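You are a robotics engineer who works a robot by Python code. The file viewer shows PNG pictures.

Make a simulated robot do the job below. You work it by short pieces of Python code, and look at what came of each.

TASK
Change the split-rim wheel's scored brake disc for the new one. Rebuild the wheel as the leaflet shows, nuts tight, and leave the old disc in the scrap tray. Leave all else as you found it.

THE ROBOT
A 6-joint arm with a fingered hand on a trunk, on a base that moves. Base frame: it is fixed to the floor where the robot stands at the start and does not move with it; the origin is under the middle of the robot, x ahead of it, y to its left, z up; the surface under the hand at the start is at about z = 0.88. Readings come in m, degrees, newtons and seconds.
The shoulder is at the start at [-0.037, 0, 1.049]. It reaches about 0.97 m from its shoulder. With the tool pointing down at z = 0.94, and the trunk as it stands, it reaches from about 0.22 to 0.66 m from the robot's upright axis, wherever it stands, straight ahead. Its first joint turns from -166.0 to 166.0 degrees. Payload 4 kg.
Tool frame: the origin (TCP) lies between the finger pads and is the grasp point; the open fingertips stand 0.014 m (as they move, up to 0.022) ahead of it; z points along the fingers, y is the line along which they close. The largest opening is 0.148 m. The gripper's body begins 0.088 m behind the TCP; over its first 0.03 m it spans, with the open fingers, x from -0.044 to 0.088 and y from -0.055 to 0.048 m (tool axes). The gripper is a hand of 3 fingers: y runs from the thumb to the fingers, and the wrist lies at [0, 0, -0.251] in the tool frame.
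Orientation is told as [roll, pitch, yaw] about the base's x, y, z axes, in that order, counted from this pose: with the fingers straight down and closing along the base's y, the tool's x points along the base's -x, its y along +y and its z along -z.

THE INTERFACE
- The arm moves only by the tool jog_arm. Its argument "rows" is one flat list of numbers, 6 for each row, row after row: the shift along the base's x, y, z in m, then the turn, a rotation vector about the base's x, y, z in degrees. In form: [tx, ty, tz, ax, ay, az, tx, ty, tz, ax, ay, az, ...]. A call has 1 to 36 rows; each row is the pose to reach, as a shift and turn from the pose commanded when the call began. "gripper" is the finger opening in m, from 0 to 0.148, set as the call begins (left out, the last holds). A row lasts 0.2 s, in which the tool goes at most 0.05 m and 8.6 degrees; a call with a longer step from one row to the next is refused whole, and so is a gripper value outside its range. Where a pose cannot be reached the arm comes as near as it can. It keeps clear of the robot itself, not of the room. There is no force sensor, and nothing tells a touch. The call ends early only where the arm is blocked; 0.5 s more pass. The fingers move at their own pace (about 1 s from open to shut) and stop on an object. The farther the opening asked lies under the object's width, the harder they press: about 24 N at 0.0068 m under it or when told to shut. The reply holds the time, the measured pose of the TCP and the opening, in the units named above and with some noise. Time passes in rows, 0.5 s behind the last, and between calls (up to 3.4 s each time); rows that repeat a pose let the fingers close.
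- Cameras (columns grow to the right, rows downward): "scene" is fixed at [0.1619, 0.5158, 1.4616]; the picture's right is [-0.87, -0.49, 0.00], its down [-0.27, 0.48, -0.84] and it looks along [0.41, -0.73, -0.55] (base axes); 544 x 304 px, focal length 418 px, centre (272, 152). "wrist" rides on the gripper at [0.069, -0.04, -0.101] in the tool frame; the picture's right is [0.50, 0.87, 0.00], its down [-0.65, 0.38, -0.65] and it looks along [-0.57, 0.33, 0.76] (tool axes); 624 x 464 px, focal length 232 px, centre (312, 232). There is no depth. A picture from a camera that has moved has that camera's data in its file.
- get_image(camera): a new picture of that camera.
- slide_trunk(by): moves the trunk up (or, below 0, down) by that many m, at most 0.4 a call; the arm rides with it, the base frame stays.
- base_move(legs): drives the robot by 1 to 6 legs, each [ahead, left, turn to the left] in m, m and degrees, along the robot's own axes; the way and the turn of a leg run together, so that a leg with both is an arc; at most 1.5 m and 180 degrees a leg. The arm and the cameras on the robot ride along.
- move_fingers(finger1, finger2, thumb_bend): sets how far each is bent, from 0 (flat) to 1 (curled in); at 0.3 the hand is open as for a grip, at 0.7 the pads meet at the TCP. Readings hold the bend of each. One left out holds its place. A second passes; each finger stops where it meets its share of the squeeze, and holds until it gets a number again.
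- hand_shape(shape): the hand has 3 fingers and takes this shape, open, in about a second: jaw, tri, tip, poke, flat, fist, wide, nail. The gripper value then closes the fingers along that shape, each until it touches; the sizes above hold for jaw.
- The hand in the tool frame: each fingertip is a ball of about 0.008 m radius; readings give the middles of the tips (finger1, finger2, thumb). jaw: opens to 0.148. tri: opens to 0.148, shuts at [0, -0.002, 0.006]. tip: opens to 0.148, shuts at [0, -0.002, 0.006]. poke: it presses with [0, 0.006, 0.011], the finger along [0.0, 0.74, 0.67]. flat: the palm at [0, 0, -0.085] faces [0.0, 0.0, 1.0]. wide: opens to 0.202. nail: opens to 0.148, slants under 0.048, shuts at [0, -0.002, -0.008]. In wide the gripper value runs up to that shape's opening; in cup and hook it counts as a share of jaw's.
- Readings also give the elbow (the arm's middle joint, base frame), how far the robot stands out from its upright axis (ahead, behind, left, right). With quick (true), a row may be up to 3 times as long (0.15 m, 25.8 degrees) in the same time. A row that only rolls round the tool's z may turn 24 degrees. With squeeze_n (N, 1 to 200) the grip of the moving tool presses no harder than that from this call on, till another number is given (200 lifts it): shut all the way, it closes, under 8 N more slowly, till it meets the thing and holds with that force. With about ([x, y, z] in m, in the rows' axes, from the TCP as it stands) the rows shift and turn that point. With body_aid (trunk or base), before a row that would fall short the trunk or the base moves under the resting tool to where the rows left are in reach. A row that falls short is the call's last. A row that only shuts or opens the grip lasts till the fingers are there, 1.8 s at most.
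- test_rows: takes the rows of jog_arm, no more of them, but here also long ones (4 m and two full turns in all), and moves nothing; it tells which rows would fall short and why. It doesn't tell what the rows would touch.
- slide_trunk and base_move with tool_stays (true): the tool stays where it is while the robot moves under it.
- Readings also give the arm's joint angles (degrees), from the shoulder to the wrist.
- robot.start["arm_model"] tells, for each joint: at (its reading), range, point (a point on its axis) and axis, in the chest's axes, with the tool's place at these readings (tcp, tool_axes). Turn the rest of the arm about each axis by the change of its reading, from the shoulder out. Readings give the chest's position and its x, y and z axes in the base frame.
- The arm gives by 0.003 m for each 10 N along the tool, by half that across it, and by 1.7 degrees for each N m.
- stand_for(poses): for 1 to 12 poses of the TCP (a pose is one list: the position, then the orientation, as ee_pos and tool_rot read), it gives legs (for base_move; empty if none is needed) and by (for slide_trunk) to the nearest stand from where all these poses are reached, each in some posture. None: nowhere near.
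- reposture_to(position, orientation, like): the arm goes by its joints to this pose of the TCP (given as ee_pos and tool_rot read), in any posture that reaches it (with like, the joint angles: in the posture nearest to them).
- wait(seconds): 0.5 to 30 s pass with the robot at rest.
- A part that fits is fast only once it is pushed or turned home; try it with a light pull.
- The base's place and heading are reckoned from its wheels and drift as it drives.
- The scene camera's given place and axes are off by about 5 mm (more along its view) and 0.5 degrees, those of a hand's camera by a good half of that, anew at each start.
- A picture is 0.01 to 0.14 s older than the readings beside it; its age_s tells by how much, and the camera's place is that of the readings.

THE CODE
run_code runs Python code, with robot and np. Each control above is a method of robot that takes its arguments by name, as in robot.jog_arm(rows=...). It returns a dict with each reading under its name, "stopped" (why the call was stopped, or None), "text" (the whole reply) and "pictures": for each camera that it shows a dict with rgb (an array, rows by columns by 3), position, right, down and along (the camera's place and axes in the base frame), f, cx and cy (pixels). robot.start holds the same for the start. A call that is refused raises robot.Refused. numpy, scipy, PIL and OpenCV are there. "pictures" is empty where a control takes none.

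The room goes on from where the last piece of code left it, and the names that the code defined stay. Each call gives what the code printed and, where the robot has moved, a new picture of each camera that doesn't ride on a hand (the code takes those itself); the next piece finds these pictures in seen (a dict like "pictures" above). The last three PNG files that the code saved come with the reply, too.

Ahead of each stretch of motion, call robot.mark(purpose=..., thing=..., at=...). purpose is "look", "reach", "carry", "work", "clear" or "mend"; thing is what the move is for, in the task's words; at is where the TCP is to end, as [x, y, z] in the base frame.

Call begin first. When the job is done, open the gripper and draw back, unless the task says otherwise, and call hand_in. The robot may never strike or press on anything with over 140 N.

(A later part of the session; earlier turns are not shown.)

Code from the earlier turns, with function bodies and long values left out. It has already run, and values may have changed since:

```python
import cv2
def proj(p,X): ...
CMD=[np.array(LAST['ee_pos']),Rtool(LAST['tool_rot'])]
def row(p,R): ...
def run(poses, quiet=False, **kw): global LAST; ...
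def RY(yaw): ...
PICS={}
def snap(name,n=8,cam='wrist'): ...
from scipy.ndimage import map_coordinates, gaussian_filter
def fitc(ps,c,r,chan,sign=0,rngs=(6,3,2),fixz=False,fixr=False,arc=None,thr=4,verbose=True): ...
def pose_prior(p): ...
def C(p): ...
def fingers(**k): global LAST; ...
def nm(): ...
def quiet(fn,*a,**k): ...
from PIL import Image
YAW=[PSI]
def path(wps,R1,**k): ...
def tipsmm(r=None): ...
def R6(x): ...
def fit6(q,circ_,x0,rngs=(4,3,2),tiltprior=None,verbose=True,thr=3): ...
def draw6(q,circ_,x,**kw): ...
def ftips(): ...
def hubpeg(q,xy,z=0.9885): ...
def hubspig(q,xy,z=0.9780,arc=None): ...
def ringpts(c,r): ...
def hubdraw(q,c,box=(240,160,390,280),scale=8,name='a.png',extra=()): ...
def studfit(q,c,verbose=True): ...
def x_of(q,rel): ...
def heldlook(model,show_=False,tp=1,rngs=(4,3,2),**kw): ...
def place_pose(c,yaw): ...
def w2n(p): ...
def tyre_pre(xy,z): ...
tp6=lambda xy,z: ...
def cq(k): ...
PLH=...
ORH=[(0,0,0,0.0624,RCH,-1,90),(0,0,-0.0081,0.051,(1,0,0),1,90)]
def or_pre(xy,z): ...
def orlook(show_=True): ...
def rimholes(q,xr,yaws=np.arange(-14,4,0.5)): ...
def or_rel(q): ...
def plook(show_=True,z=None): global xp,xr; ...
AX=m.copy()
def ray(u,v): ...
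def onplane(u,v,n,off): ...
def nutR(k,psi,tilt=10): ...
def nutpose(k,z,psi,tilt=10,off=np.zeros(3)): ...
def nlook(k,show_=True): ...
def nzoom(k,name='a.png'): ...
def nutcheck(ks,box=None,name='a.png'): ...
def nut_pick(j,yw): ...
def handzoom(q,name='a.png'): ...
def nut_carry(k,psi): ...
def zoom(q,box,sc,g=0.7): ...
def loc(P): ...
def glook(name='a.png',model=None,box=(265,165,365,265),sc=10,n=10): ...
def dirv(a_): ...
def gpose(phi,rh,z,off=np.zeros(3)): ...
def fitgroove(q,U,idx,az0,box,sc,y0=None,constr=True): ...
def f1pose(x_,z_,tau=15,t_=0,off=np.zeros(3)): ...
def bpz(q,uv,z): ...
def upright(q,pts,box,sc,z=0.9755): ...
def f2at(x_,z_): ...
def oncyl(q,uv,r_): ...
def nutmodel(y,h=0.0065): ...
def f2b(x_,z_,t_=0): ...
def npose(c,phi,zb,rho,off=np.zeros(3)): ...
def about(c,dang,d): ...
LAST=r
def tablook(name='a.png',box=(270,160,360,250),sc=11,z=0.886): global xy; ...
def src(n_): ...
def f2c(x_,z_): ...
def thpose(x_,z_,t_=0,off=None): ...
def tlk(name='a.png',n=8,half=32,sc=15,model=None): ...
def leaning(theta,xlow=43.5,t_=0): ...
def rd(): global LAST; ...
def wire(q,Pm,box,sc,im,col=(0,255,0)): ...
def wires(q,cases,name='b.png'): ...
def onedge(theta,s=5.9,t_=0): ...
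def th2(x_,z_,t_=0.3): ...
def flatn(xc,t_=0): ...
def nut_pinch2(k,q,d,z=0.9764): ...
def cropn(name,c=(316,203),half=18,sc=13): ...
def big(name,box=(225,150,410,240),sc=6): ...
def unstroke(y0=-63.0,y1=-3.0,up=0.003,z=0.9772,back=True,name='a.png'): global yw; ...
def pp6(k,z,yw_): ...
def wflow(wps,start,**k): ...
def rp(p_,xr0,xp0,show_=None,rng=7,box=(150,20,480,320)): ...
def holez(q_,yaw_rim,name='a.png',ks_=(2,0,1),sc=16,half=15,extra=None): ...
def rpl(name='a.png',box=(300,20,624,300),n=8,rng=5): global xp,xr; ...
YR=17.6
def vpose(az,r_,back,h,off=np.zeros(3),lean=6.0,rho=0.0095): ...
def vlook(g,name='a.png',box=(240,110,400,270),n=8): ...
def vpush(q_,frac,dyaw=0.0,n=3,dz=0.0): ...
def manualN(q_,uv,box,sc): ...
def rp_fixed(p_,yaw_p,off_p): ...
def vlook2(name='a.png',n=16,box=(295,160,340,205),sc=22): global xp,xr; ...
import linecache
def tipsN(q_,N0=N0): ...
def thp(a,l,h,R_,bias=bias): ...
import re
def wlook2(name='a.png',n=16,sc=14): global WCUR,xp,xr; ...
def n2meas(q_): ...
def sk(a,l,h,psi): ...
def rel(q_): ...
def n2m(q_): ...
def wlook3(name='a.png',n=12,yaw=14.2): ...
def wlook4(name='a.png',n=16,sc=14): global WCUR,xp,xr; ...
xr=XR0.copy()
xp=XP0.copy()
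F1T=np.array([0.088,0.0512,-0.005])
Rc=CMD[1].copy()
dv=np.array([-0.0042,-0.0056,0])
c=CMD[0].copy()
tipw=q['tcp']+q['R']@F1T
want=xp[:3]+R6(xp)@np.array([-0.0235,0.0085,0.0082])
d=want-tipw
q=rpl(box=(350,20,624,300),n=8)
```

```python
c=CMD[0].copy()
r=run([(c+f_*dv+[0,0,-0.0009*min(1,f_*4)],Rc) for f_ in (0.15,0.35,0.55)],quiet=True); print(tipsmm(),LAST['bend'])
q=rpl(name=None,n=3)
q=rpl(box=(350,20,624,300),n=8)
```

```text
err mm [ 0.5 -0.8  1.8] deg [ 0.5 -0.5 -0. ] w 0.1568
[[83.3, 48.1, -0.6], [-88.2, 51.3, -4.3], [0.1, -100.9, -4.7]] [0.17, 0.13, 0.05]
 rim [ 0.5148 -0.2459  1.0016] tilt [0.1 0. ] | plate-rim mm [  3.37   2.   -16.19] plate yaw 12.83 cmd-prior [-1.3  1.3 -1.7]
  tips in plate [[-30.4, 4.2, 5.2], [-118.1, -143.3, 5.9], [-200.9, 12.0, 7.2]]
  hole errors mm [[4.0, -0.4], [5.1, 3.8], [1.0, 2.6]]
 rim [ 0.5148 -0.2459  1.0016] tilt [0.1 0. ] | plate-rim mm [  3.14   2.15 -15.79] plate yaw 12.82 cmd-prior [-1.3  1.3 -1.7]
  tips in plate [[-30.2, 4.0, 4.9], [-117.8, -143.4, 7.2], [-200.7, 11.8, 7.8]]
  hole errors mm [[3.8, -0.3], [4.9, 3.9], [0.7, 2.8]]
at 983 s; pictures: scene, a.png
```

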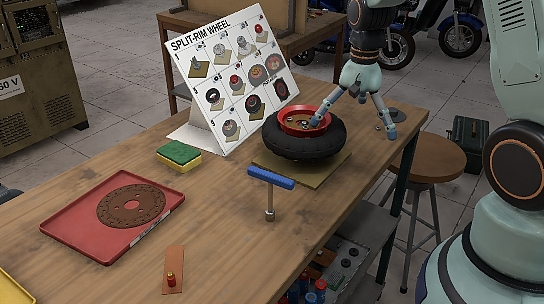

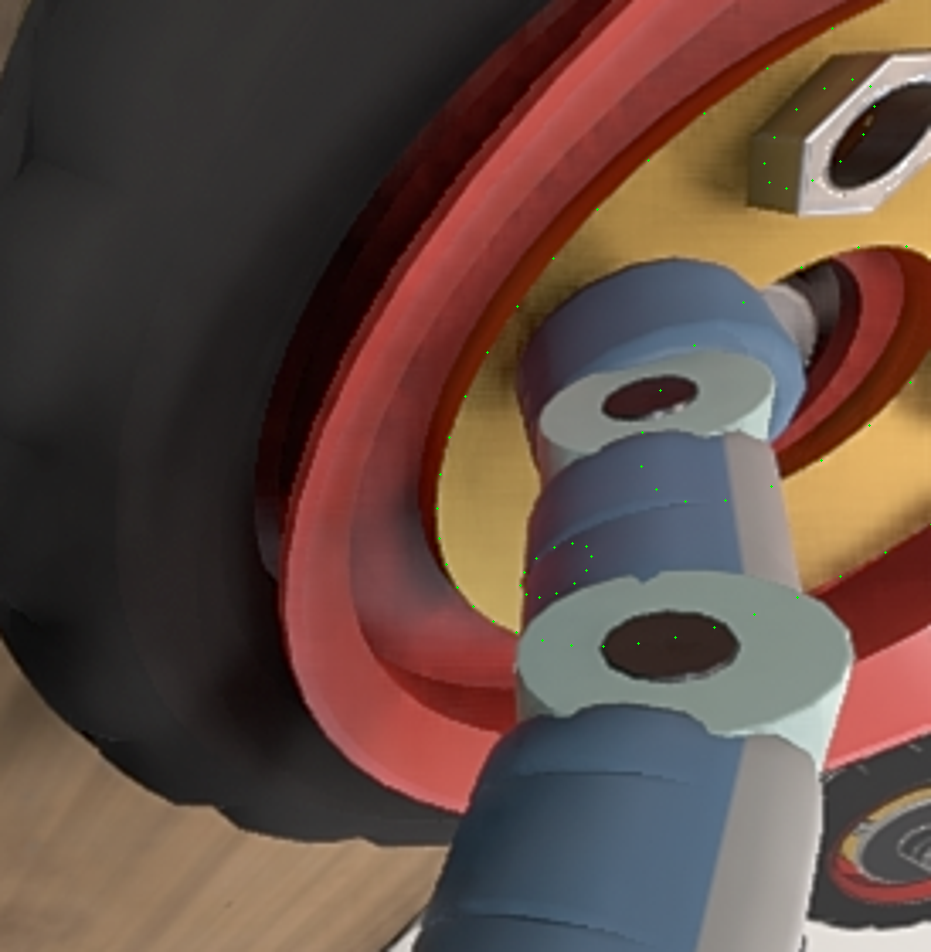

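```python
def n2az(p_,off0,verbose=True):
    q_=C(p_); q_['tcp'],q_['R']=pose_prior(p_)
    xr_=fit6(q_,ORH,np.r_[xr[:3],0,0.1,0],rngs=(6,3,2),tiltprior=0.1,verbose=False); zz=xr_[2]-0.0159
    e1,_=fitc([q_],np.r_[xr_[:2]+off0,zz],0.04,(0,1,-0.5),-1,fixz=True,fixr=True,rngs=(6,3,2),verbose=False)
    best=None
    for a_ in (131,133,135,137,139):
        try:
            n1,res=fitc([q_],np.r_[e1[:2],zz+0.0054]+0.03*dirv(a_),0.0041,(1,1,1),1,fixz=True,fixr=True,rngs=(5,3,2),verbose=False)
            g=q_['rgb'].astype(float).sum(2); 
            def val(r_): 
                U=proj(q_,np.array(ringpts(np.r_[n1[:2],zz+0.0054],r_))); ok=(U[:,0]<622); return map_coordinates(g,[U[ok,1]-0.5,U[ok,0]-0.5],order=1).mean()
            sc_=val(0.0047)-val(0.0036)
            if best is None or sc_>best[0]: best=(sc_,n1)
        except Exception as ex: pass
    v_=best[1][:2]-e1[:2]; az=np.degrees(np.arctan2(v_[1],v_[0]))
    if verbose: print('  rim',np.round(xr_[:5],4),'plate-rim',np.round((e1[:2]-xr_[:2])*1000,2),'nut2 r %.2f yaw %.2f score %.0f'%(np.hypot(*v_)*1000,az-120,best[0]))
    return q_,xr_,e1,az-120
names=[k for k in PICS if k.startswith('w')]
for k_ in (names[-10],names[-5],names[-3],names[-1]):
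    print(k_,PICS[k_]['read']['time_s']); n2az(PICS[k_],np.array([0.0036,0.0026]))
```

```text
w528 974.8
  rim [ 0.5153 -0.2459  1.0011  0.006   0.0869] plate-rim [3.81 3.01] nut2 r 29.46 yaw 9.64 score 456
w533 980.2
  rim [ 0.5147 -0.2461  1.0016  0.0047  0.0958] plate-rim [3.94 3.09] nut2 r 29.37 yaw 9.57 score 487
w535 981.5
  rim [ 0.5143 -0.2458  1.002   0.0037  0.0941] plate-rim [3.99 3.02] nut2 r 29.40 yaw 9.67 score 474
w537 982.6
  rim [ 0.5148 -0.2459  1.0017  0.0011  0.0843] plate-rim [3.15 2.14] nut2 r 29.39 yaw 10.81 score 510
at 983 s; pictures: none, as the robot has not moved
```

```python
p_=PICS['w528']; q_=quiet(rp,p_,xr,[0.0038,0.003,0,0,0,12.1]); xp_=q_['xp']; print(xp_, q_['position'])
bot=np.array([(762,65),(686,147),(686,210)])/3.4+[350,20]; top=np.array([(810,68),(732,145),(728,215),(800,212),(878,143),(886,65)])/3.4+[350,20]
def resid(y):
    c0=np.r_[y[:2]*1e-3,0]; Rr=R6(xp_); Rh=13/np.sqrt(3)*1e-3*y[4]
    P=lambda i,h: xp_[:3]+Rr@(c0+Rh*dirv(y[2]+60*i)+[0,0,h])
    return np.r_[(proj(q_,np.array([P(i,0) for i in range(3)]))-bot).ravel(),(proj(q_,np.array([P(i,y[3]*1e-3) for i in range(6)]))-top).ravel()]
from scipy.optimize import least_squares
best=min([least_squares(resid,[-15,26,a_,5.4,1.0]) for a_ in range(0,360,60)],key=lambda s:s.cost); print(np.round(best.x,2),np.sqrt(2*best.cost/18))
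box=(540,30,624,95); sc=12; im=zoom(q_,box,sc,g=0.7).copy()
y=best.x
for h_ in (0,y[3]*1e-3):
    for i in range(6):
        w=(proj(q_,(xp_[:3]+R6(xp_)@(np.r_[y[:2]*1e-3,h_]+13/np.sqrt(3)*1e-3*y[4]*dirv(y[2]+60*i)))[None])[0]-box[:2])*sc; cv2.circle(im,tuple(np.round(w).astype(int)),4,(0,255,0),-1)
for w in (proj(q_,np.array(ringpts(xp_[:3]+R6(xp_)@(0.03*dirv(120)),0.0046)))-box[:2])*sc: cv2.circle(im,tuple(np.round(w).astype(int)),3,(0,255,255),-1)
Image.fromarray(im).save('a.png')
```

```text
[ 0.51904957 -0.24291572  0.98541219  0.06128795 -0.07747451 12.24676145] [ 0.40159502 -0.23108488  1.09453801]
[-14.07  26.39 121.82   5.97   0.98] 0.5850852800506529
at 983 s; pictures: a.png
```

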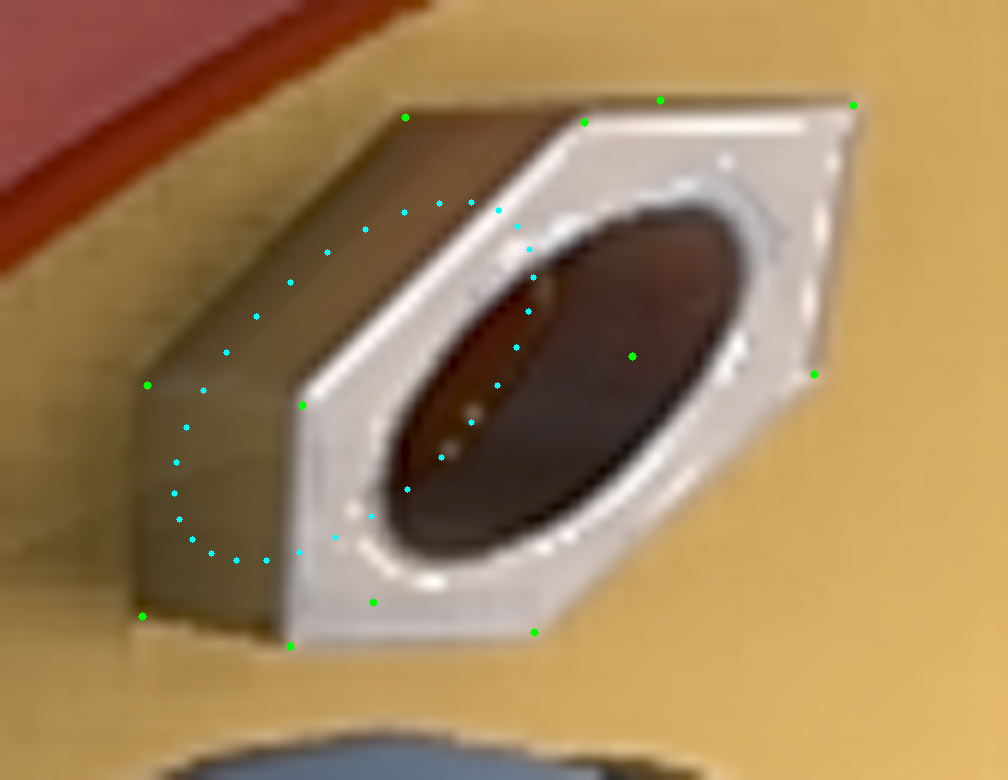

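```python
c=CMD[0].copy(); d=0.0035*dirv(240)
r=run([(c+f_*d+[0,0,-0.0003],Rc) for f_ in (0.33,0.66,1.0)],quiet=True); print(tipsmm(),LAST['bend'])
p=snap(nm(),10); q_,xr_,e1,yy=n2az(p,np.array([0.002,0.001])); print('yaw',yy+2.3,'tip-plate',np.round((q_['tcp']+q_['R']@np.array(LAST['fingertips'][0])-np.r_[e1[:2],xr_[2]-0.0159])*1000,1))
Image.fromarray(zoom(q_,(350,20,624,300),3.4,g=0.8)).save('a.png')
```

```text
err mm [1.3 0.6 1.5] deg [ 0.6 -0.5  0.1] w 0.1579
[[85.1, 48.7, -2.5], [-88.2, 51.3, -4.3], [0.1, -100.9, -4.7]] [0.16, 0.13, 0.05]
  rim [ 0.5147 -0.2457  1.0019  0.0019  0.0968] plate-rim [2.93 1.58] nut2 r 29.36 yaw 11.32 score 502
yaw 13.62079582730512 tip-plate [-30.9  -2.9   6.3]
at 984 s; pictures: scene, a.png
```

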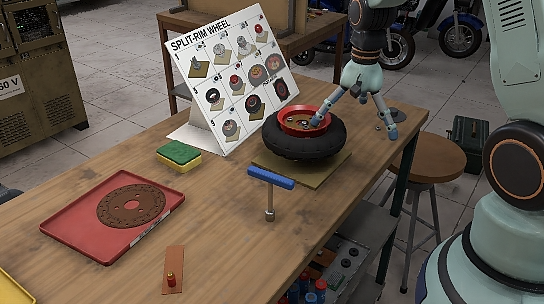

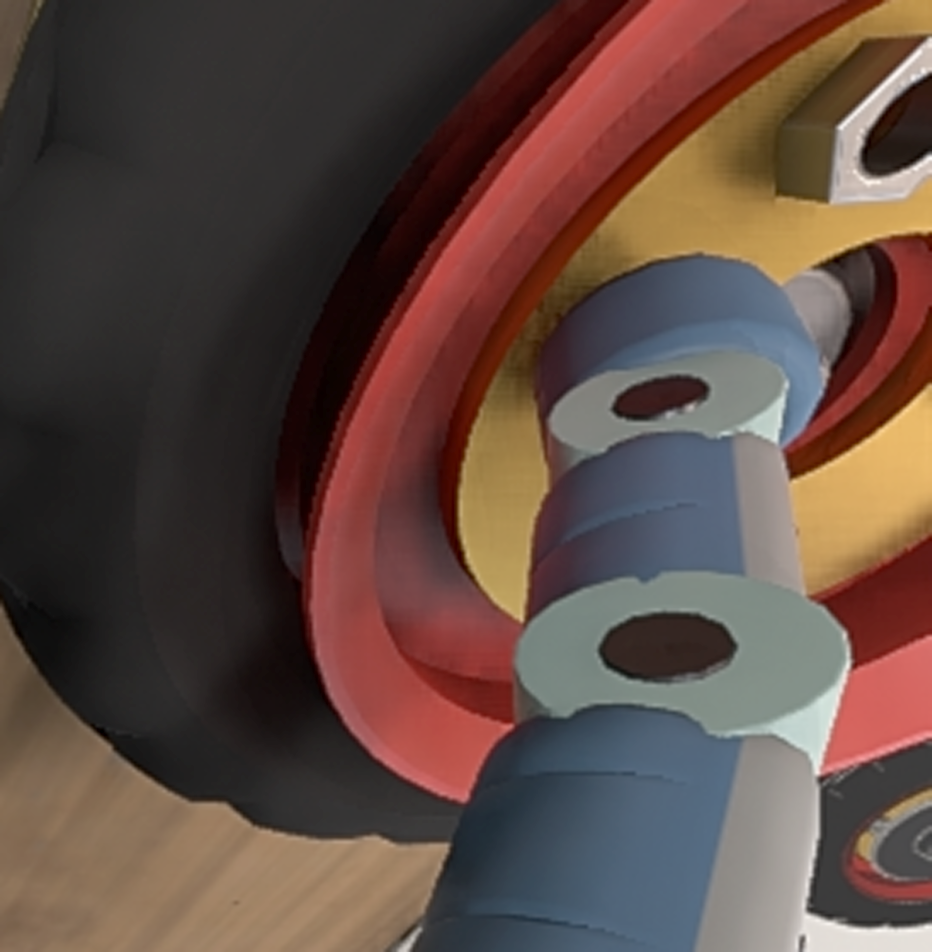

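```python
def pull(mm,az,dz=0.0,n=3,off0=(0.002,0.001),**k):
    c=CMD[0].copy(); d=mm*1e-3*dirv(az)
    r=run([(c+f_*(d+[0,0,dz]),CMD[1]) for f_ in np.arange(1,n+1)/n],quiet=True,**k); print(tipsmm(),LAST['bend'])
    p=snap(nm(),10); q_,xr_,e1,yy=n2az(p,np.array(off0)); print('yaw %.2f'%(yy+2.3),'tip-plate',np.round((q_['tcp']+q_['R']@np.array(LAST['fingertips'][0])-np.r_[e1[:2],xr_[2]-0.0159])*1000,1))
    Image.fromarray(zoom(q_,(350,20,624,300),3.4,g=0.8)).save('a.png'); return q_
q=pull(4.0,232)
```

```text
err mm [1.3 0.4 1.7] deg [ 0.5 -0.4 -0. ] w 0.1575
[[85.0, 49.2, -3.1], [-88.2, 51.3, -4.3], [0.1, -100.9, -4.7]] [0.16, 0.13, 0.05]
  rim [ 0.515  -0.2458  1.0019 -0.0005  0.1005] plate-rim [3.   1.68] nut2 r 29.24 yaw 11.02 score 544
yaw 13.32 tip-plate [-33.   -6.6   6.7]
at 985 s; pictures: scene, a.png
```

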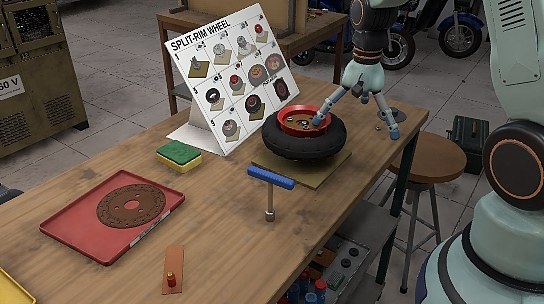

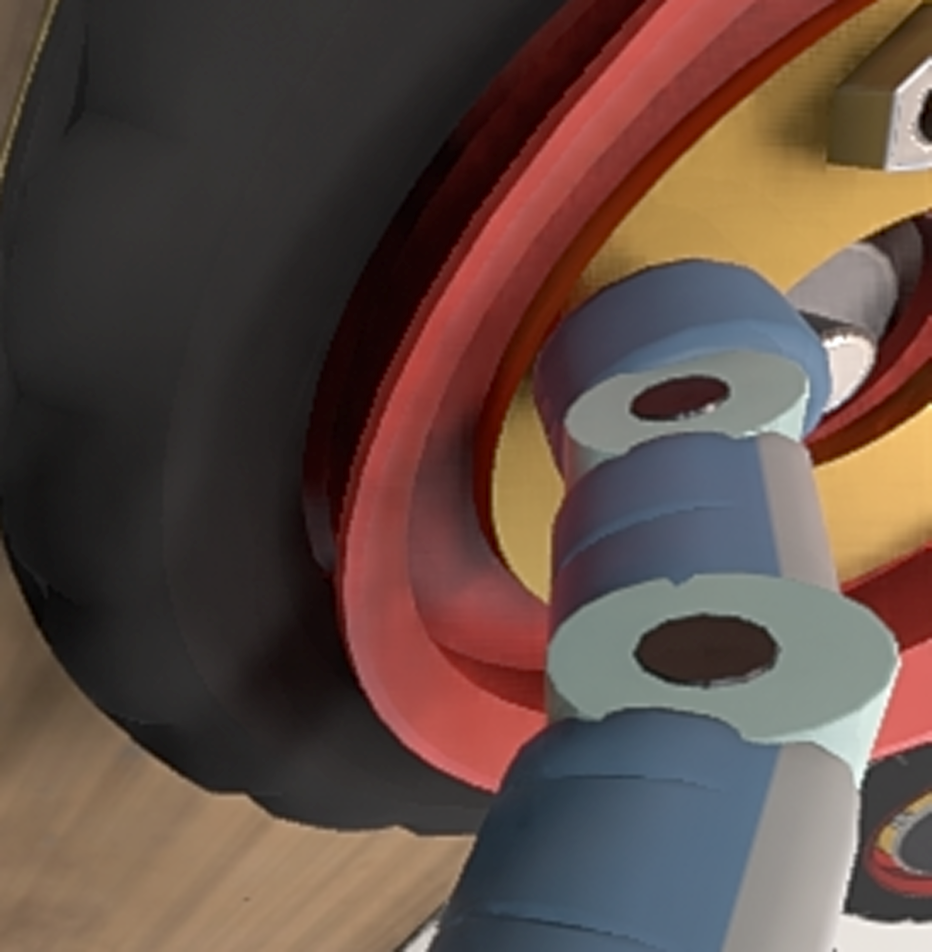

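```python
x_=fit6(q,ORH,np.r_[xr[:3],0,0,0],rngs=(6,3,2),tiltprior=3,verbose=False); print('rim free tilt',np.round(x_,4))
c=CMD[0].copy(); d=np.array([0.0075,0.0125,0.0])
r=run([(c+[0,0,0.004],Rc),(c+0.5*d+[0,0,0.006],Rc),(c+d+[0,0,0.0045],Rc)],quiet=True,squeeze_n=20); print(tipsmm(),LAST['bend'])
p=snap(nm(),10); q_,xr_,e1,yy=n2az(p,np.array([0.003,0.0016])); print('yaw %.2f'%(yy+2.3),'tip-plate',np.round((q_['tcp']+q_['R']@np.array(LAST['fingertips'][0])-np.r_[e1[:2],xr_[2]-0.0159])*1000,1))
Image.fromarray(zoom(q_,(350,20,624,300),3.4,g=0.8)).save('a.png')
```

```text
rim free tilt [ 0.5151 -0.2458  1.0018 -0.1204 -0.0086 -0.0002]
   err mm [ 0.  -1.  -0.3] deg [ 0.3 -0.2 -0.1] w 0.158
[[85.5, 49.4, -1.6], [-88.2, 51.3, -4.3], [0.1, -100.9, -4.7]] [0.15, 0.13, 0.05]
  rim [ 0.5146 -0.2458  1.0018  0.0024  0.0985] plate-rim [7.03 4.53] nut2 r 29.49 yaw 4.91 score 521
yaw 7.21 tip-plate [-29.9   1.9   7.8]
at 986 s; pictures: scene, a.png
```

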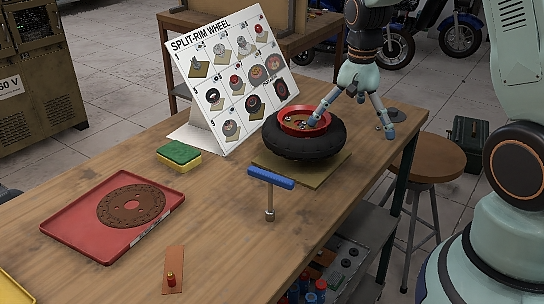

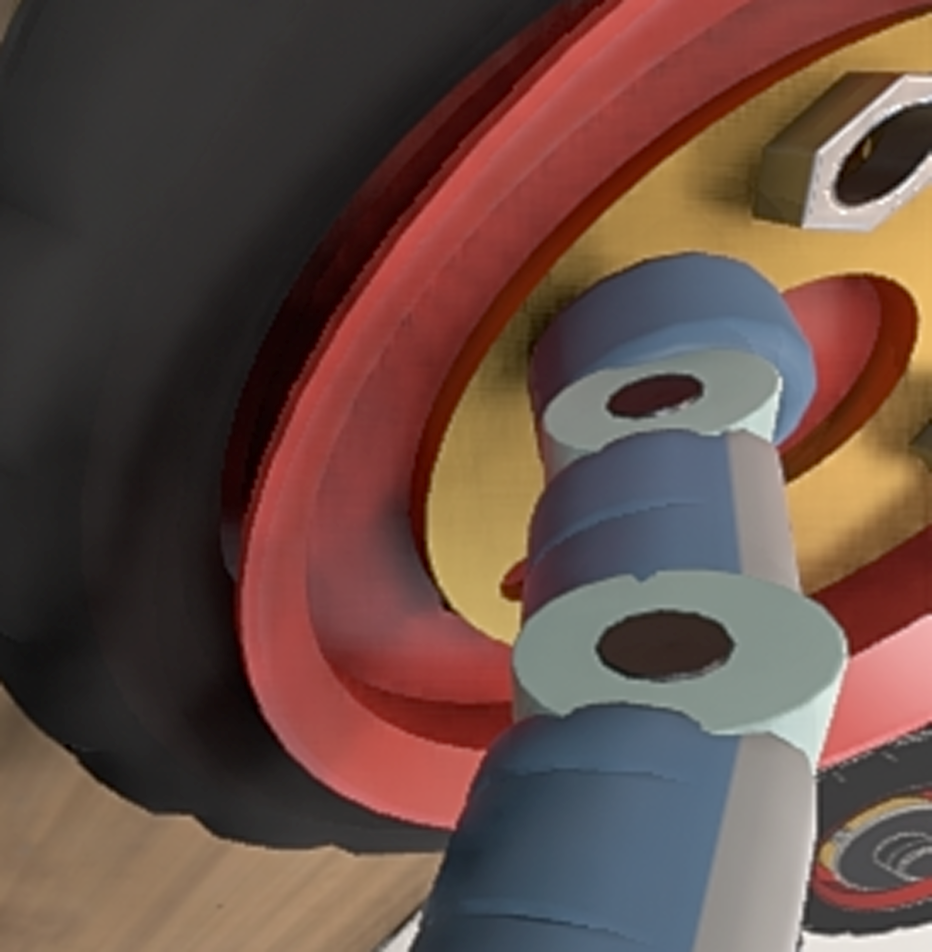

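```python
q=pull(9.0,232,dz=-0.0035,n=5,off0=(0.005,0.003))
```

```text
err mm [ 1.4 -0.5  1.5] deg [ 0.5 -0.3 -0. ] w 0.1575
[[84.5, 49.6, -3.1], [-88.2, 51.3, -4.3], [0.1, -100.9, -4.7]] [0.16, 0.13, 0.05]
  rim [ 0.5152 -0.2464  1.0018  0.0027  0.1058] plate-rim [6.81 4.5 ] nut2 r 31.56 yaw 17.97 score 62
yaw 20.27 tip-plate [-34.3  -4.8   7.5]
at 987 s; pictures: scene, a.png
```

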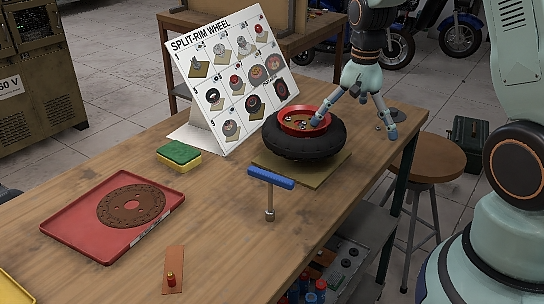

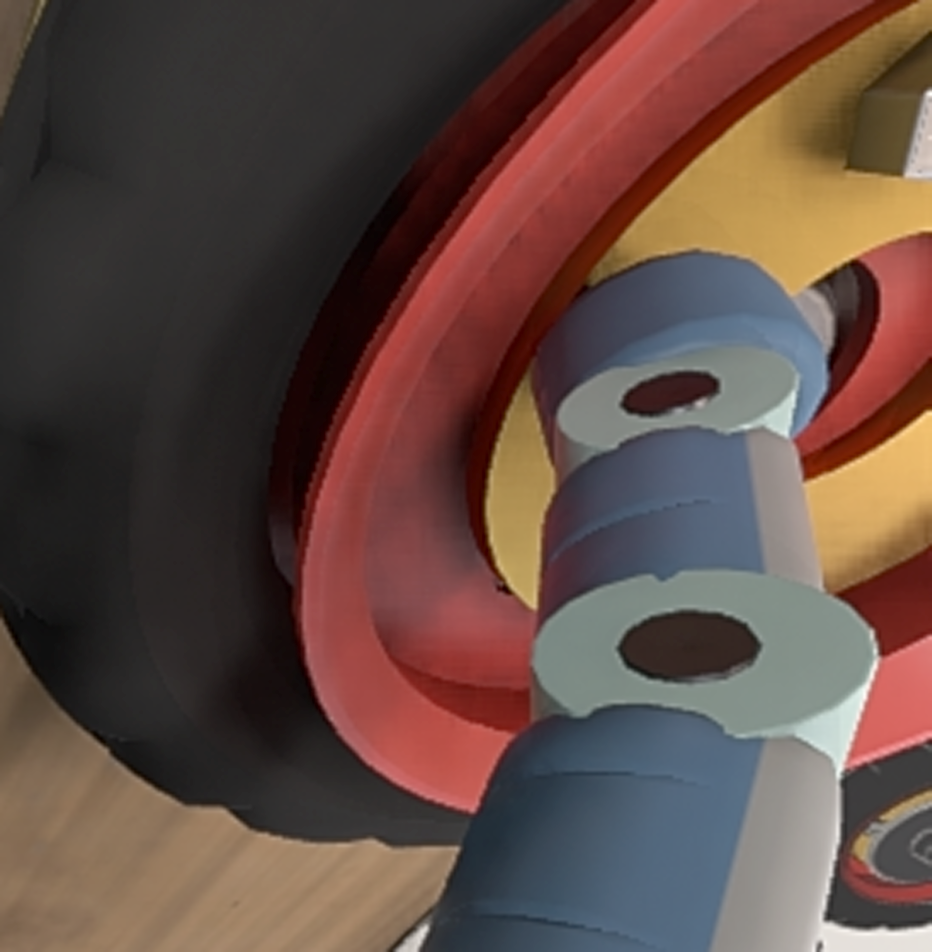

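```python
s=seen['scene']
for uv in ((225,157),(166,136),(290,112)):
    print('leaflet foot',np.round(bpz(s,np.array(uv,float),0.879),3))
PCN=np.r_[0.5149+0.0068,-0.2460+0.0045,0.9857]
yw=-34.0; R=RY(yw); THT=np.array([0,-0.1009,-0.0047])
pc=PCN+0.0275*dirv(178); t=pc+[0,0,0.016]-R@THT; print(t,[np.round(t+R@np.array(x_),3) for x_ in ([0.088,0.051,-0.005],[-0.088,0.051,-0.005])])
print(robot.test_rows(rows=[float(x) for x in row(t,R)])['text'][:300])
```

```text
leaflet foot [ 0.692 -0.178  0.879]
leaflet foot [ 0.889 -0.183  0.879]
leaflet foot [ 0.662 -0.471  0.879]
[ 0.55063932 -0.15689037  0.997     ] [array([ 0.506, -0.065,  1.002]), array([ 0.652, -0.164,  1.002])]
every row is in reach
fingertips at the last pose, as now bent (base frame): [[0.508, -0.069, 1.0], [0.653, -0.164, 1.002], [0.495, -0.241, 1.002]]
at 987 s; pictures: scene
```

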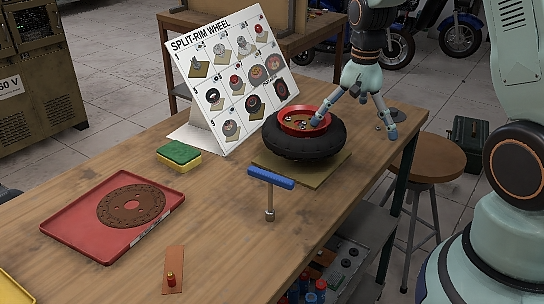

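```python
robot.mark(purpose='mend',thing='gold plate',at=[float(v) for v in t-[0.007,0.010,0.010]])
c=CMD[0].copy()
r=run([(c+[0,0,dz_],Rc) for dz_ in (0.005,0.014,0.027)],quiet=True)
ps=path([(np.r_[c[:2]+0.12*(t-c)[:2],1.035],0.1),(np.r_[t[:2],1.035],0.95),(t+[0,0,0.008],1.0,0.012),(t,1.0,0.006)],R,vmax=0.04,v0=0.014,v1=0.004,acc=0.012,rad=0.02)
print(len(ps)); r=run(ps,quiet=True); YAW[0]=yw; print(tipsmm(),LAST['bend'])
xr=np.r_[0.5149,-0.2460,1.0015,0,0.1,0]; xp=np.r_[PCN,0,0.1,7.2]
q=rpl(box=(0,20,274,300),n=12)
```

```text
err mm [-1.6 -0.   0.8] deg [ 0.1 -0.   0. ] w 0.1552
14
   err mm [ 1.8 -0.4  2.1] deg [-0.   0.1  0. ] w 0.1558
[[82.7, 48.2, 0.1], [-88.2, 51.3, -4.3], [0.1, -100.9, -4.7]] [0.18, 0.13, 0.05]
 rim [ 0.5148 -0.2471  1.0022] tilt [-0.2  0. ] | plate-rim mm [  7.14   4.96 -15.67] plate yaw 10.67 cmd-prior [-1.6  0.7 -1.3]
  tips in plate [[20.5, 169.9, 11.4], [144.3, 52.1, 15.6], [-25.5, 5.8, 16.6]]
  hole errors mm [[8.0, 1.4], [9.7, 7.5], [3.7, 6.0]]
at 992 s; pictures: scene, a.png
```

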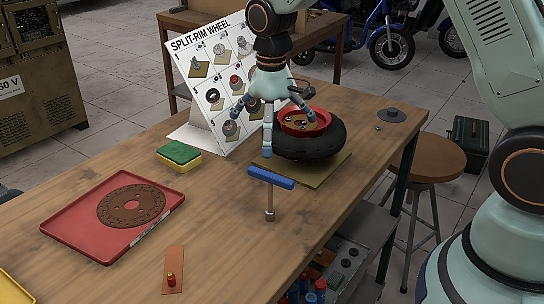

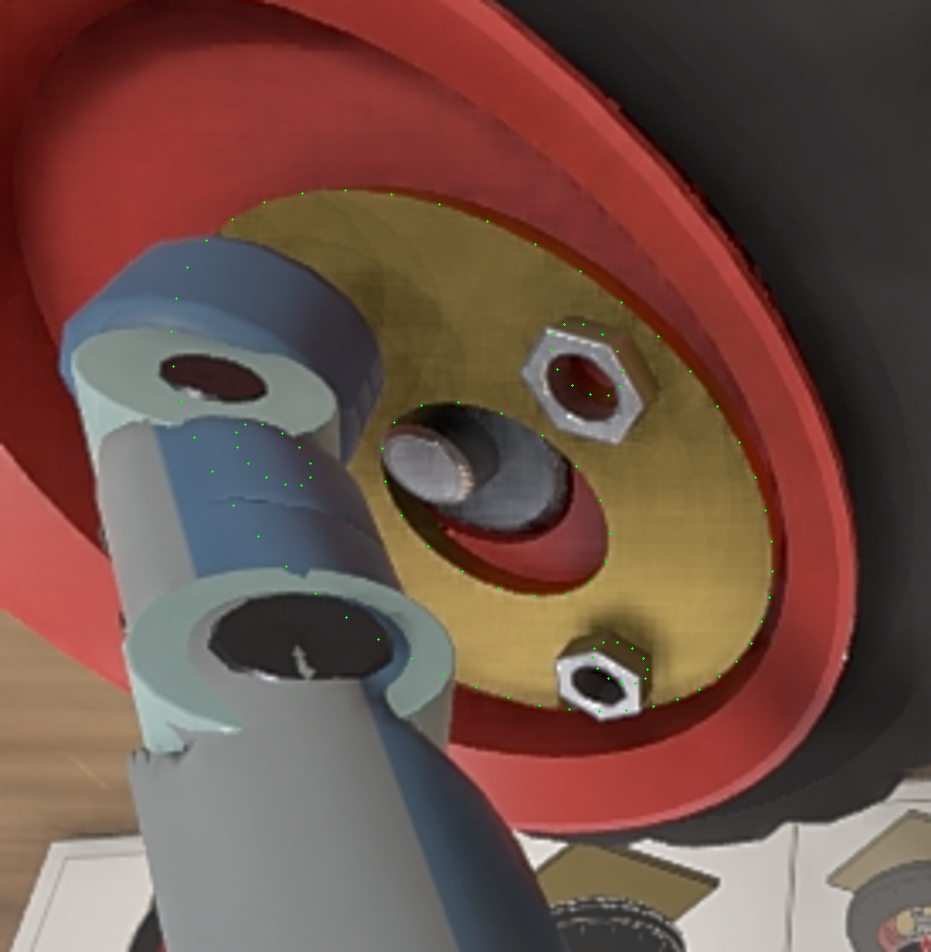

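```python
def pn(name='a.png',n=10,box=(0,20,274,300),fi=2,p_=None,hn=0.0062):
    global xr,xp
    p_=snap(nm(),n) if p_ is None else p_; q_=C(p_); q_['tcp'],q_['R']=pose_prior(p_); off0=xp[:2]-xr[:2]
    xr=fit6(q_,ORH,np.r_[xr[:3],0,0.1,0],rngs=(6,3,2),tiltprior=0.3,verbose=False); zz=xr[2]-0.0158
    best=None; g=q_['rgb'].astype(float); gg=g[...,1]-0.5*g[...,2]
    def val(G,c_,r_):
        U=proj(q_,np.array(ringpts(c_,r_))); ok=(U[:,0]>1)&(U[:,0]<622); return map_coordinates(G,[U[ok,1]-0.5,U[ok,0]-0.5],order=1).mean()
    for f_ in (1.0,0.75,0.5,0.25,0):
        try: e1,_=fitc([q_],np.r_[xr[:2]+f_*off0,zz],0.04,(0,1,-0.5),-1,fixz=True,fixr=True,rngs=(5,3,2),verbose=False)
        except Exception: continue
        sc_=val(gg,np.r_[e1[:2],zz],0.0394)-val(gg,np.r_[e1[:2],zz],0.0406)
        if best is None or sc_>best[0]: best=(sc_,e1)
    e1=best[1]; G=g.sum(2); out=[]
    for a0 in (0,120):
        best=None
        for a_ in np.arange(4,23,2.5):
            try:
                n1,res=fitc([q_],np.r_[e1[:2],zz+hn]+0.03*dirv(a0+a_),0.0041,(1,1,1),1,fixz=True,fixr=True,rngs=(3,2,1.5),verbose=False)
                c_=np.r_[n1[:2],zz+hn]; sc_=val(G,c_,0.0049)-val(G,c_,0.0034)
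                if best is None or sc_>best[0]: best=(sc_,n1)
            except Exception: pass
        if best is None: out.append((np.nan,np.nan,0)); continue
        v_=best[1][:2]-e1[:2]; out.append((np.degrees(np.arctan2(v_[1],v_[0]))-a0,np.hypot(*v_)*1000,best[0]))
    ys=[o[0] for o in out if o[2]>150]; yy=np.mean(ys)+0.5 if ys else xp[5]
    xp=np.r_[e1[:2],zz,xr[3:5],yy]; q_['xr']=xr.copy(); q_['xp']=xp.copy()
    print('  rim',np.round(xr[:3],4),'tilt',np.round(xr[3:5],1),'plate-rim',np.round((e1[:2]-xr[:2])*1000,2),'nuts (yaw,r,score)',np.round(out,1).tolist(),'tip',np.round((q_['tcp']+q_['R']@np.array(LAST['fingertips'][fi])-xp[:3])*1000,1))
    print('  hole errors mm',[np.round(((xp[:3]+0.03*dirv(xp[5]+a_))-(xr[:3]+0.03*dirv(YR+a_)))[:2]*1000,1).tolist() for a_ in (0,120,240)])
    if name: draw6(q_,PLH,xp,box=box,scale=3.4,gamma=0.8,name=name)
    return q_
q=pn(p_=PICS[[k for k in PICS if k.startswith('w')][-1]],name=None)
c=CMD[0].copy(); Rc=CMD[1].copy(); u_=dirv(236); b_=-0.002*u_
r=run([(c+0.5*b_+[0,0,-0.004],Rc),(c+b_+[0,0,-0.008],Rc),(c+b_+0.001*u_+[0,0,-0.0097],Rc),(c+b_+0.003*u_+[0,0,-0.0104],Rc),(c+b_+0.0055*u_+[0,0,-0.0106],Rc)],quiet=True); print(tipsmm(),LAST['bend'])
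q=pn()
```

```text
rim [ 0.5148 -0.2471  1.0022] tilt [-0.2  0. ] plate-rim [7.18 4.9 ] nuts (yaw,r,score) [[8.6, 29.9, 462.2], [6.4, 30.1, 291.2]] tip [-26.2   1.   16.7]
  hole errors mm [[8.3, 0.0], [10.9, 8.3], [2.4, 6.4]]
   err mm [0.3 0.1 1.1] deg [-0.1  0.2  0. ] w 0.1559
[[82.7, 48.2, 0.1], [-88.2, 51.3, -4.3], [0.1, -100.9, -4.7]] [0.18, 0.13, 0.05]
  rim [ 0.5129 -0.2468  1.0024] tilt [-0.1  0.1] plate-rim [7.18 4.92] nuts (yaw,r,score) [[8.7, 29.9, 481.5], [6.3, 30.1, 304.0]] tip [-28.   -1.7   5.6]
  hole errors mm [[8.3, 0.0], [10.9, 8.3], [2.4, 6.4]]
at 993 s; pictures: scene, a.png
```

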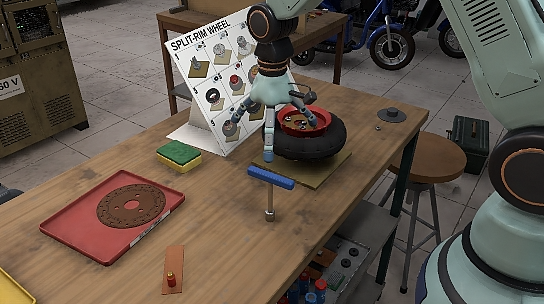

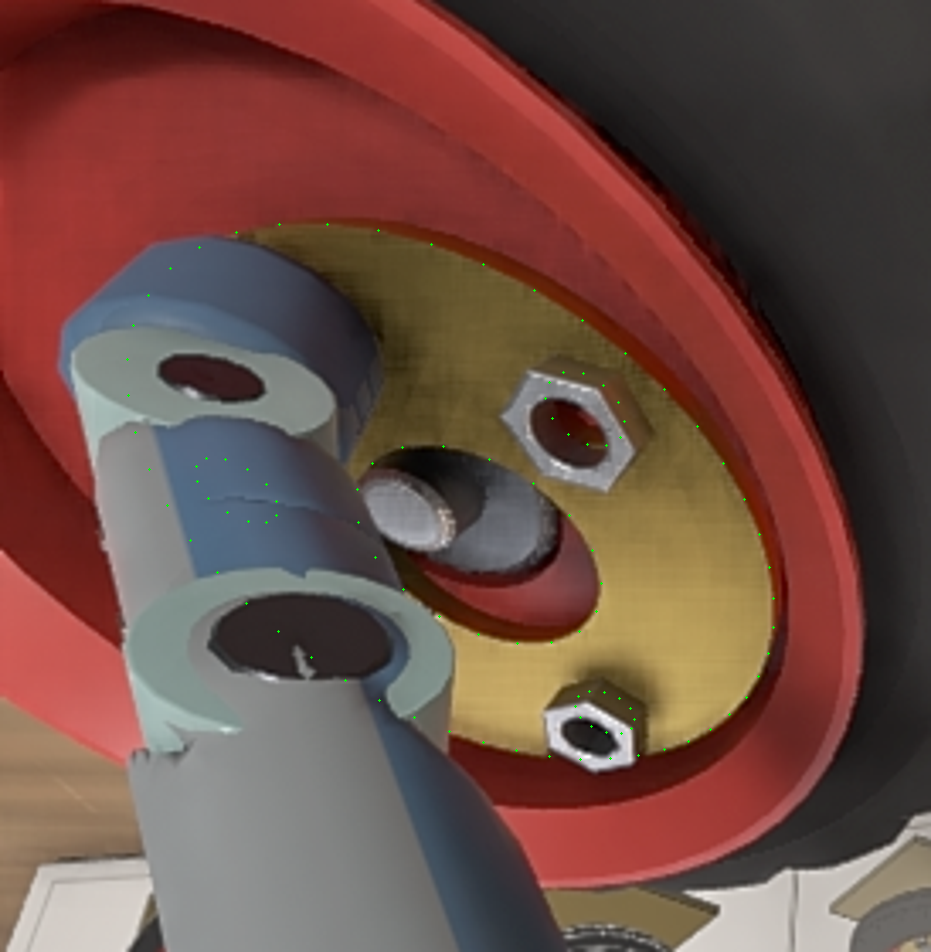

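```python
c=CMD[0].copy()
r=run([(c+0.0003*u_+[0,0,-0.001],Rc),(c+0.0015*u_+[0,0,-0.0015],Rc),(c+0.003*u_+[0,0,-0.0016],Rc)],quiet=True); print(tipsmm(),LAST['bend'])
q=pn()
```

```text
err mm [ 1.5 -0.1  1.1] deg [-0.4  0.4  0. ] w 0.1556
[[82.7, 48.2, 0.1], [-88.2, 51.3, -4.3], [0.1, -100.9, -4.7]] [0.18, 0.13, 0.05]
  rim [ 0.5144 -0.2468  1.0017] tilt [-0.2  0.1] plate-rim [7.11 4.83] nuts (yaw,r,score) [[8.9, 29.9, 513.8], [6.4, 30.1, 299.1]] tip [-29.4  -4.2   5.2]
  hole errors mm [[8.2, 0.0], [10.7, 8.2], [2.4, 6.3]]
at 994 s; pictures: scene, a.png
```

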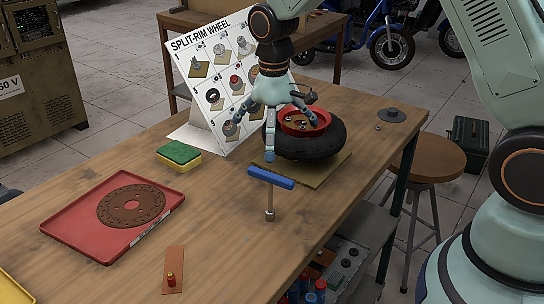

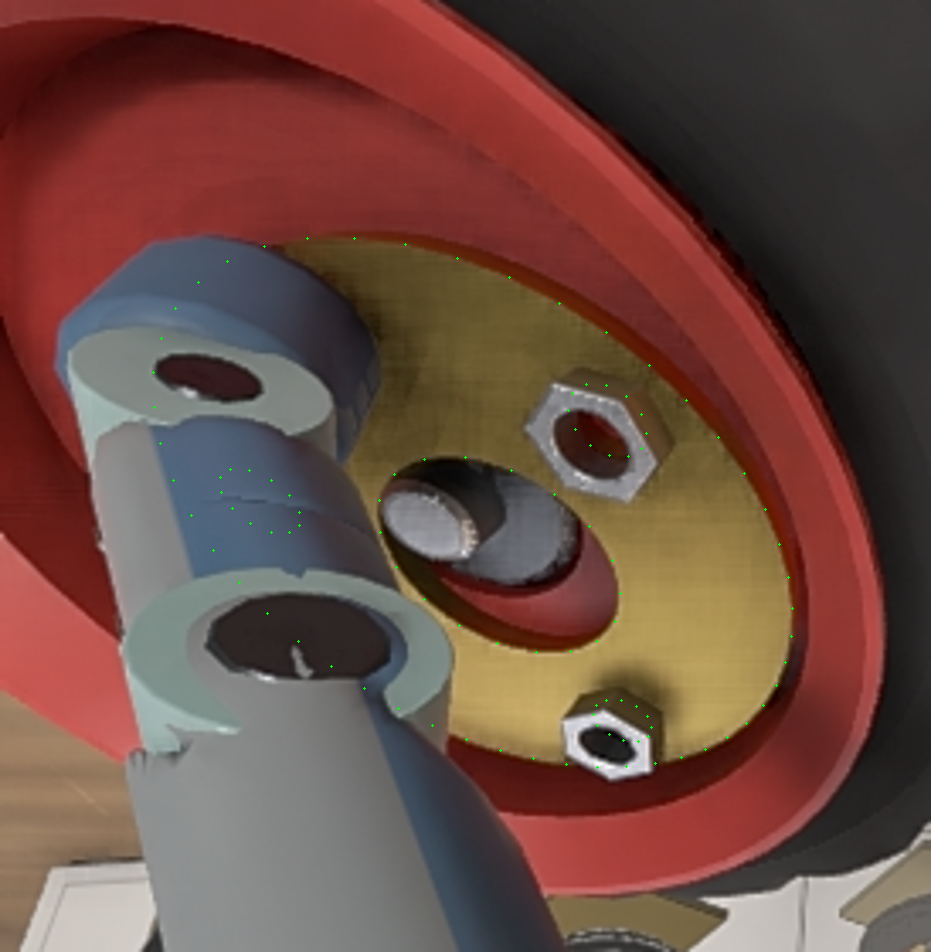

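```python
def tipdraw(q_,fi=2,name='a.png',box=(0,60,200,260),sc=5,extra=()):
    im=zoom(q_,box,sc,g=0.7).copy(); c_=q_['tcp']+q_['R']@np.array(LAST['fingertips'][fi]); v_=c_-q_['position']; v_/=np.linalg.norm(v_)
    a_=np.cross(v_,[0,0,1.]); a_/=np.linalg.norm(a_); b_=np.cross(v_,a_)
    P_=[c_+0.008*(np.cos(t_)*a_+np.sin(t_)*b_) for t_ in np.linspace(0,2*np.pi,40)]+[c_]
    for w in (proj(q_,np.array(P_))-box[:2])*sc: cv2.circle(im,tuple(np.round(w).astype(int)),2,(255,255,0),-1)
    for P_ in [ringpts(xp[:3],0.0156),ringpts(xp[:3]+R6(xp)@(0.03*dirv(240)),0.0046)]+list(extra):
        for w in (proj(q_,np.array(P_))-box[:2])*sc: cv2.circle(im,tuple(np.round(w).astype(int)),2,(0,255,0),-1)
    Image.fromarray(im).save(name)
tipdraw(q)
print(hubpeg(q,AX), xr[:2], xp[:2])
```

```text
[ 0.51420322 -0.24770961] [ 0.51442784 -0.24678403] [ 0.52153776 -0.24195611]
at 994 s; pictures: a.png
```

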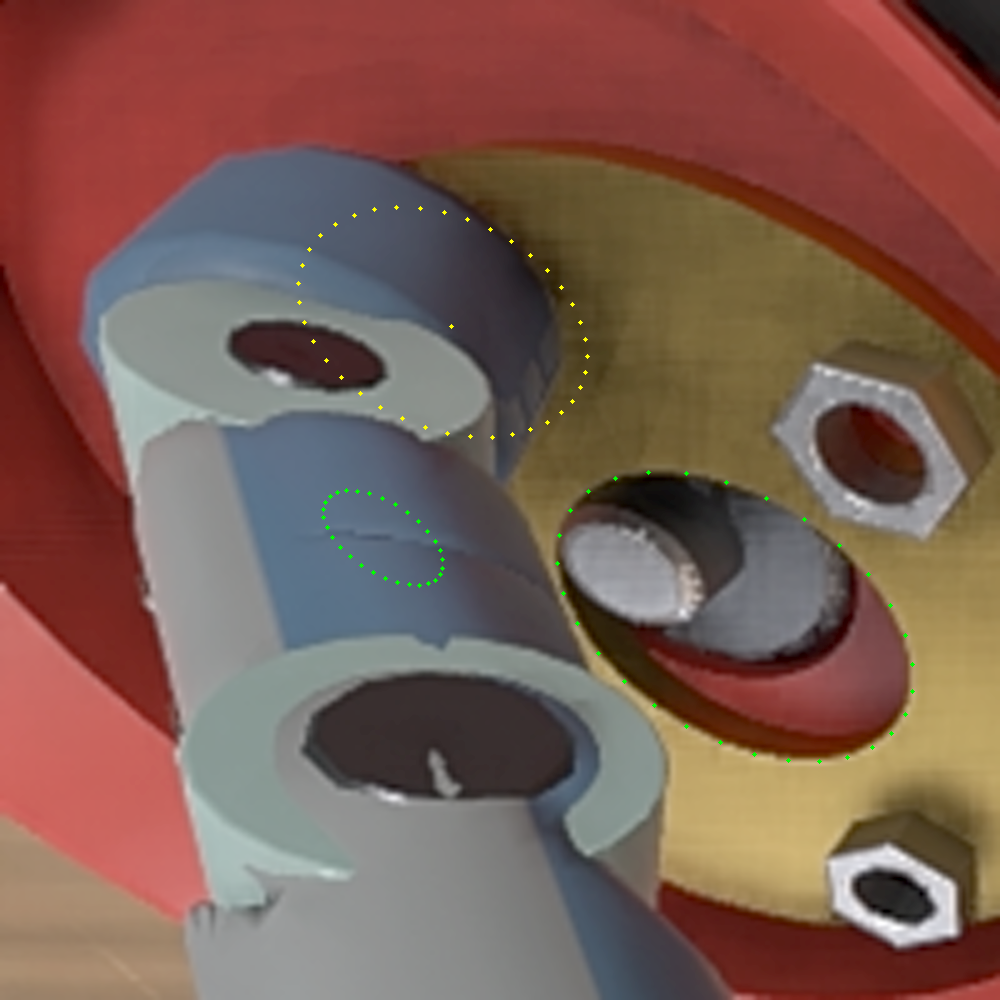

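```python
c=CMD[0].copy(); d=np.array([0.0244,0.0122,0])
r=run([(c+[0,0,0.004],Rc),(c+0.15*d+[0,0,0.008],Rc),(c+0.5*d+[0,0,0.009],Rc),(c+0.9*d+[0,0,0.008],Rc),(c+d+[0,0,0.004],Rc),(c+d+[0,0,0.0015],Rc)],quiet=True); print(tipsmm(),LAST['bend'])
q=pn(name=None); tipdraw(q)
```

```text
err mm [ 0.4  0.2 -0.2] deg [-0.1  0.2 -0.3] w 0.1553
[[82.7, 48.2, 0.1], [-88.2, 51.3, -4.3], [0.1, -100.9, -4.7]] [0.18, 0.13, 0.05]
  rim [ 0.5137 -0.2475  1.0022] tilt [-0.1  0.1] plate-rim [7.09 4.83] nuts (yaw,r,score) [[9.0, 30.0, 289.6], [6.2, 30.1, 267.9]] tip [-5.5  8.1  5.6]
  hole errors mm [[8.2, -0.0], [10.7, 8.2], [2.3, 6.3]]
at 995 s; pictures: scene, a.png
```

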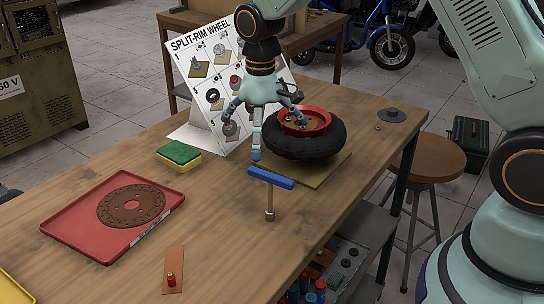

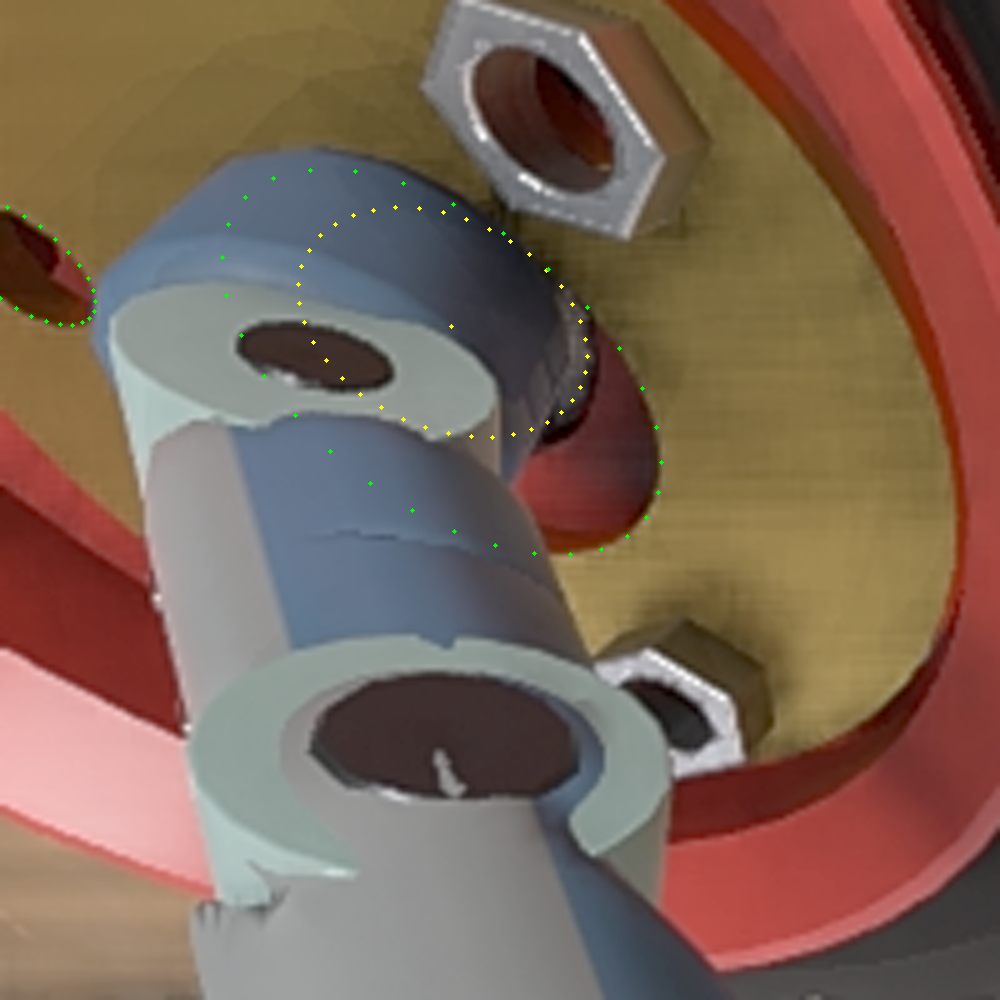

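```python
def hole0(q_):
    xp_=q_['xp']; c0=xp_[:3]+R6(xp_)@(0.03*dirv(240))
    h0,_=fitc([q_],c0,0.0046,(0,1,-0.5),1,fixz=True,fixr=True,rngs=(4,3,2),verbose=False); v_=h0[:2]-xp_[:2]
    return (np.degrees(np.arctan2(v_[1],v_[0]))-240+180)%360-180,np.hypot(*v_)*1000
print('hole 0 yaw,r',hole0(q))
xp_=q['xp'].copy(); xp_[5]=hole0(q)[0]
box=(70,45,155,120); sc=12; im=zoom(q,box,sc,g=0.6).copy()
h2=xp_[:3]+R6(xp_)@(0.03*dirv(120))
for P_,col in ((ringpts(h2,0.0046),(0,255,255)),(ringpts(h2+[0,0,0.0062],0.0041),(255,0,255))):
    for w in (proj(q,np.array(P_))-box[:2])*sc: cv2.circle(im,tuple(np.round(w).astype(int)),3,col,-1)
for h_ in (0,0.0062):
    for i in range(6):
        w=(proj(q,(h2+R6(xp_)@(0.0075*dirv(2+60*i))+[0,0,h_])[None])[0]-box[:2])*sc; cv2.circle(im,tuple(np.round(w).astype(int)),5,(0,255,0),-1)
Image.fromarray(im).save('a.png'); print(q['position'],h2)
```

```text
hole 0 yaw,r (np.float64(8.446362099716225), np.float64(30.065893821074653))
[ 0.49446765 -0.14727143  1.08621533] [ 0.50210306 -0.21917662  0.98636732]
at 995 s; pictures: a.png
```

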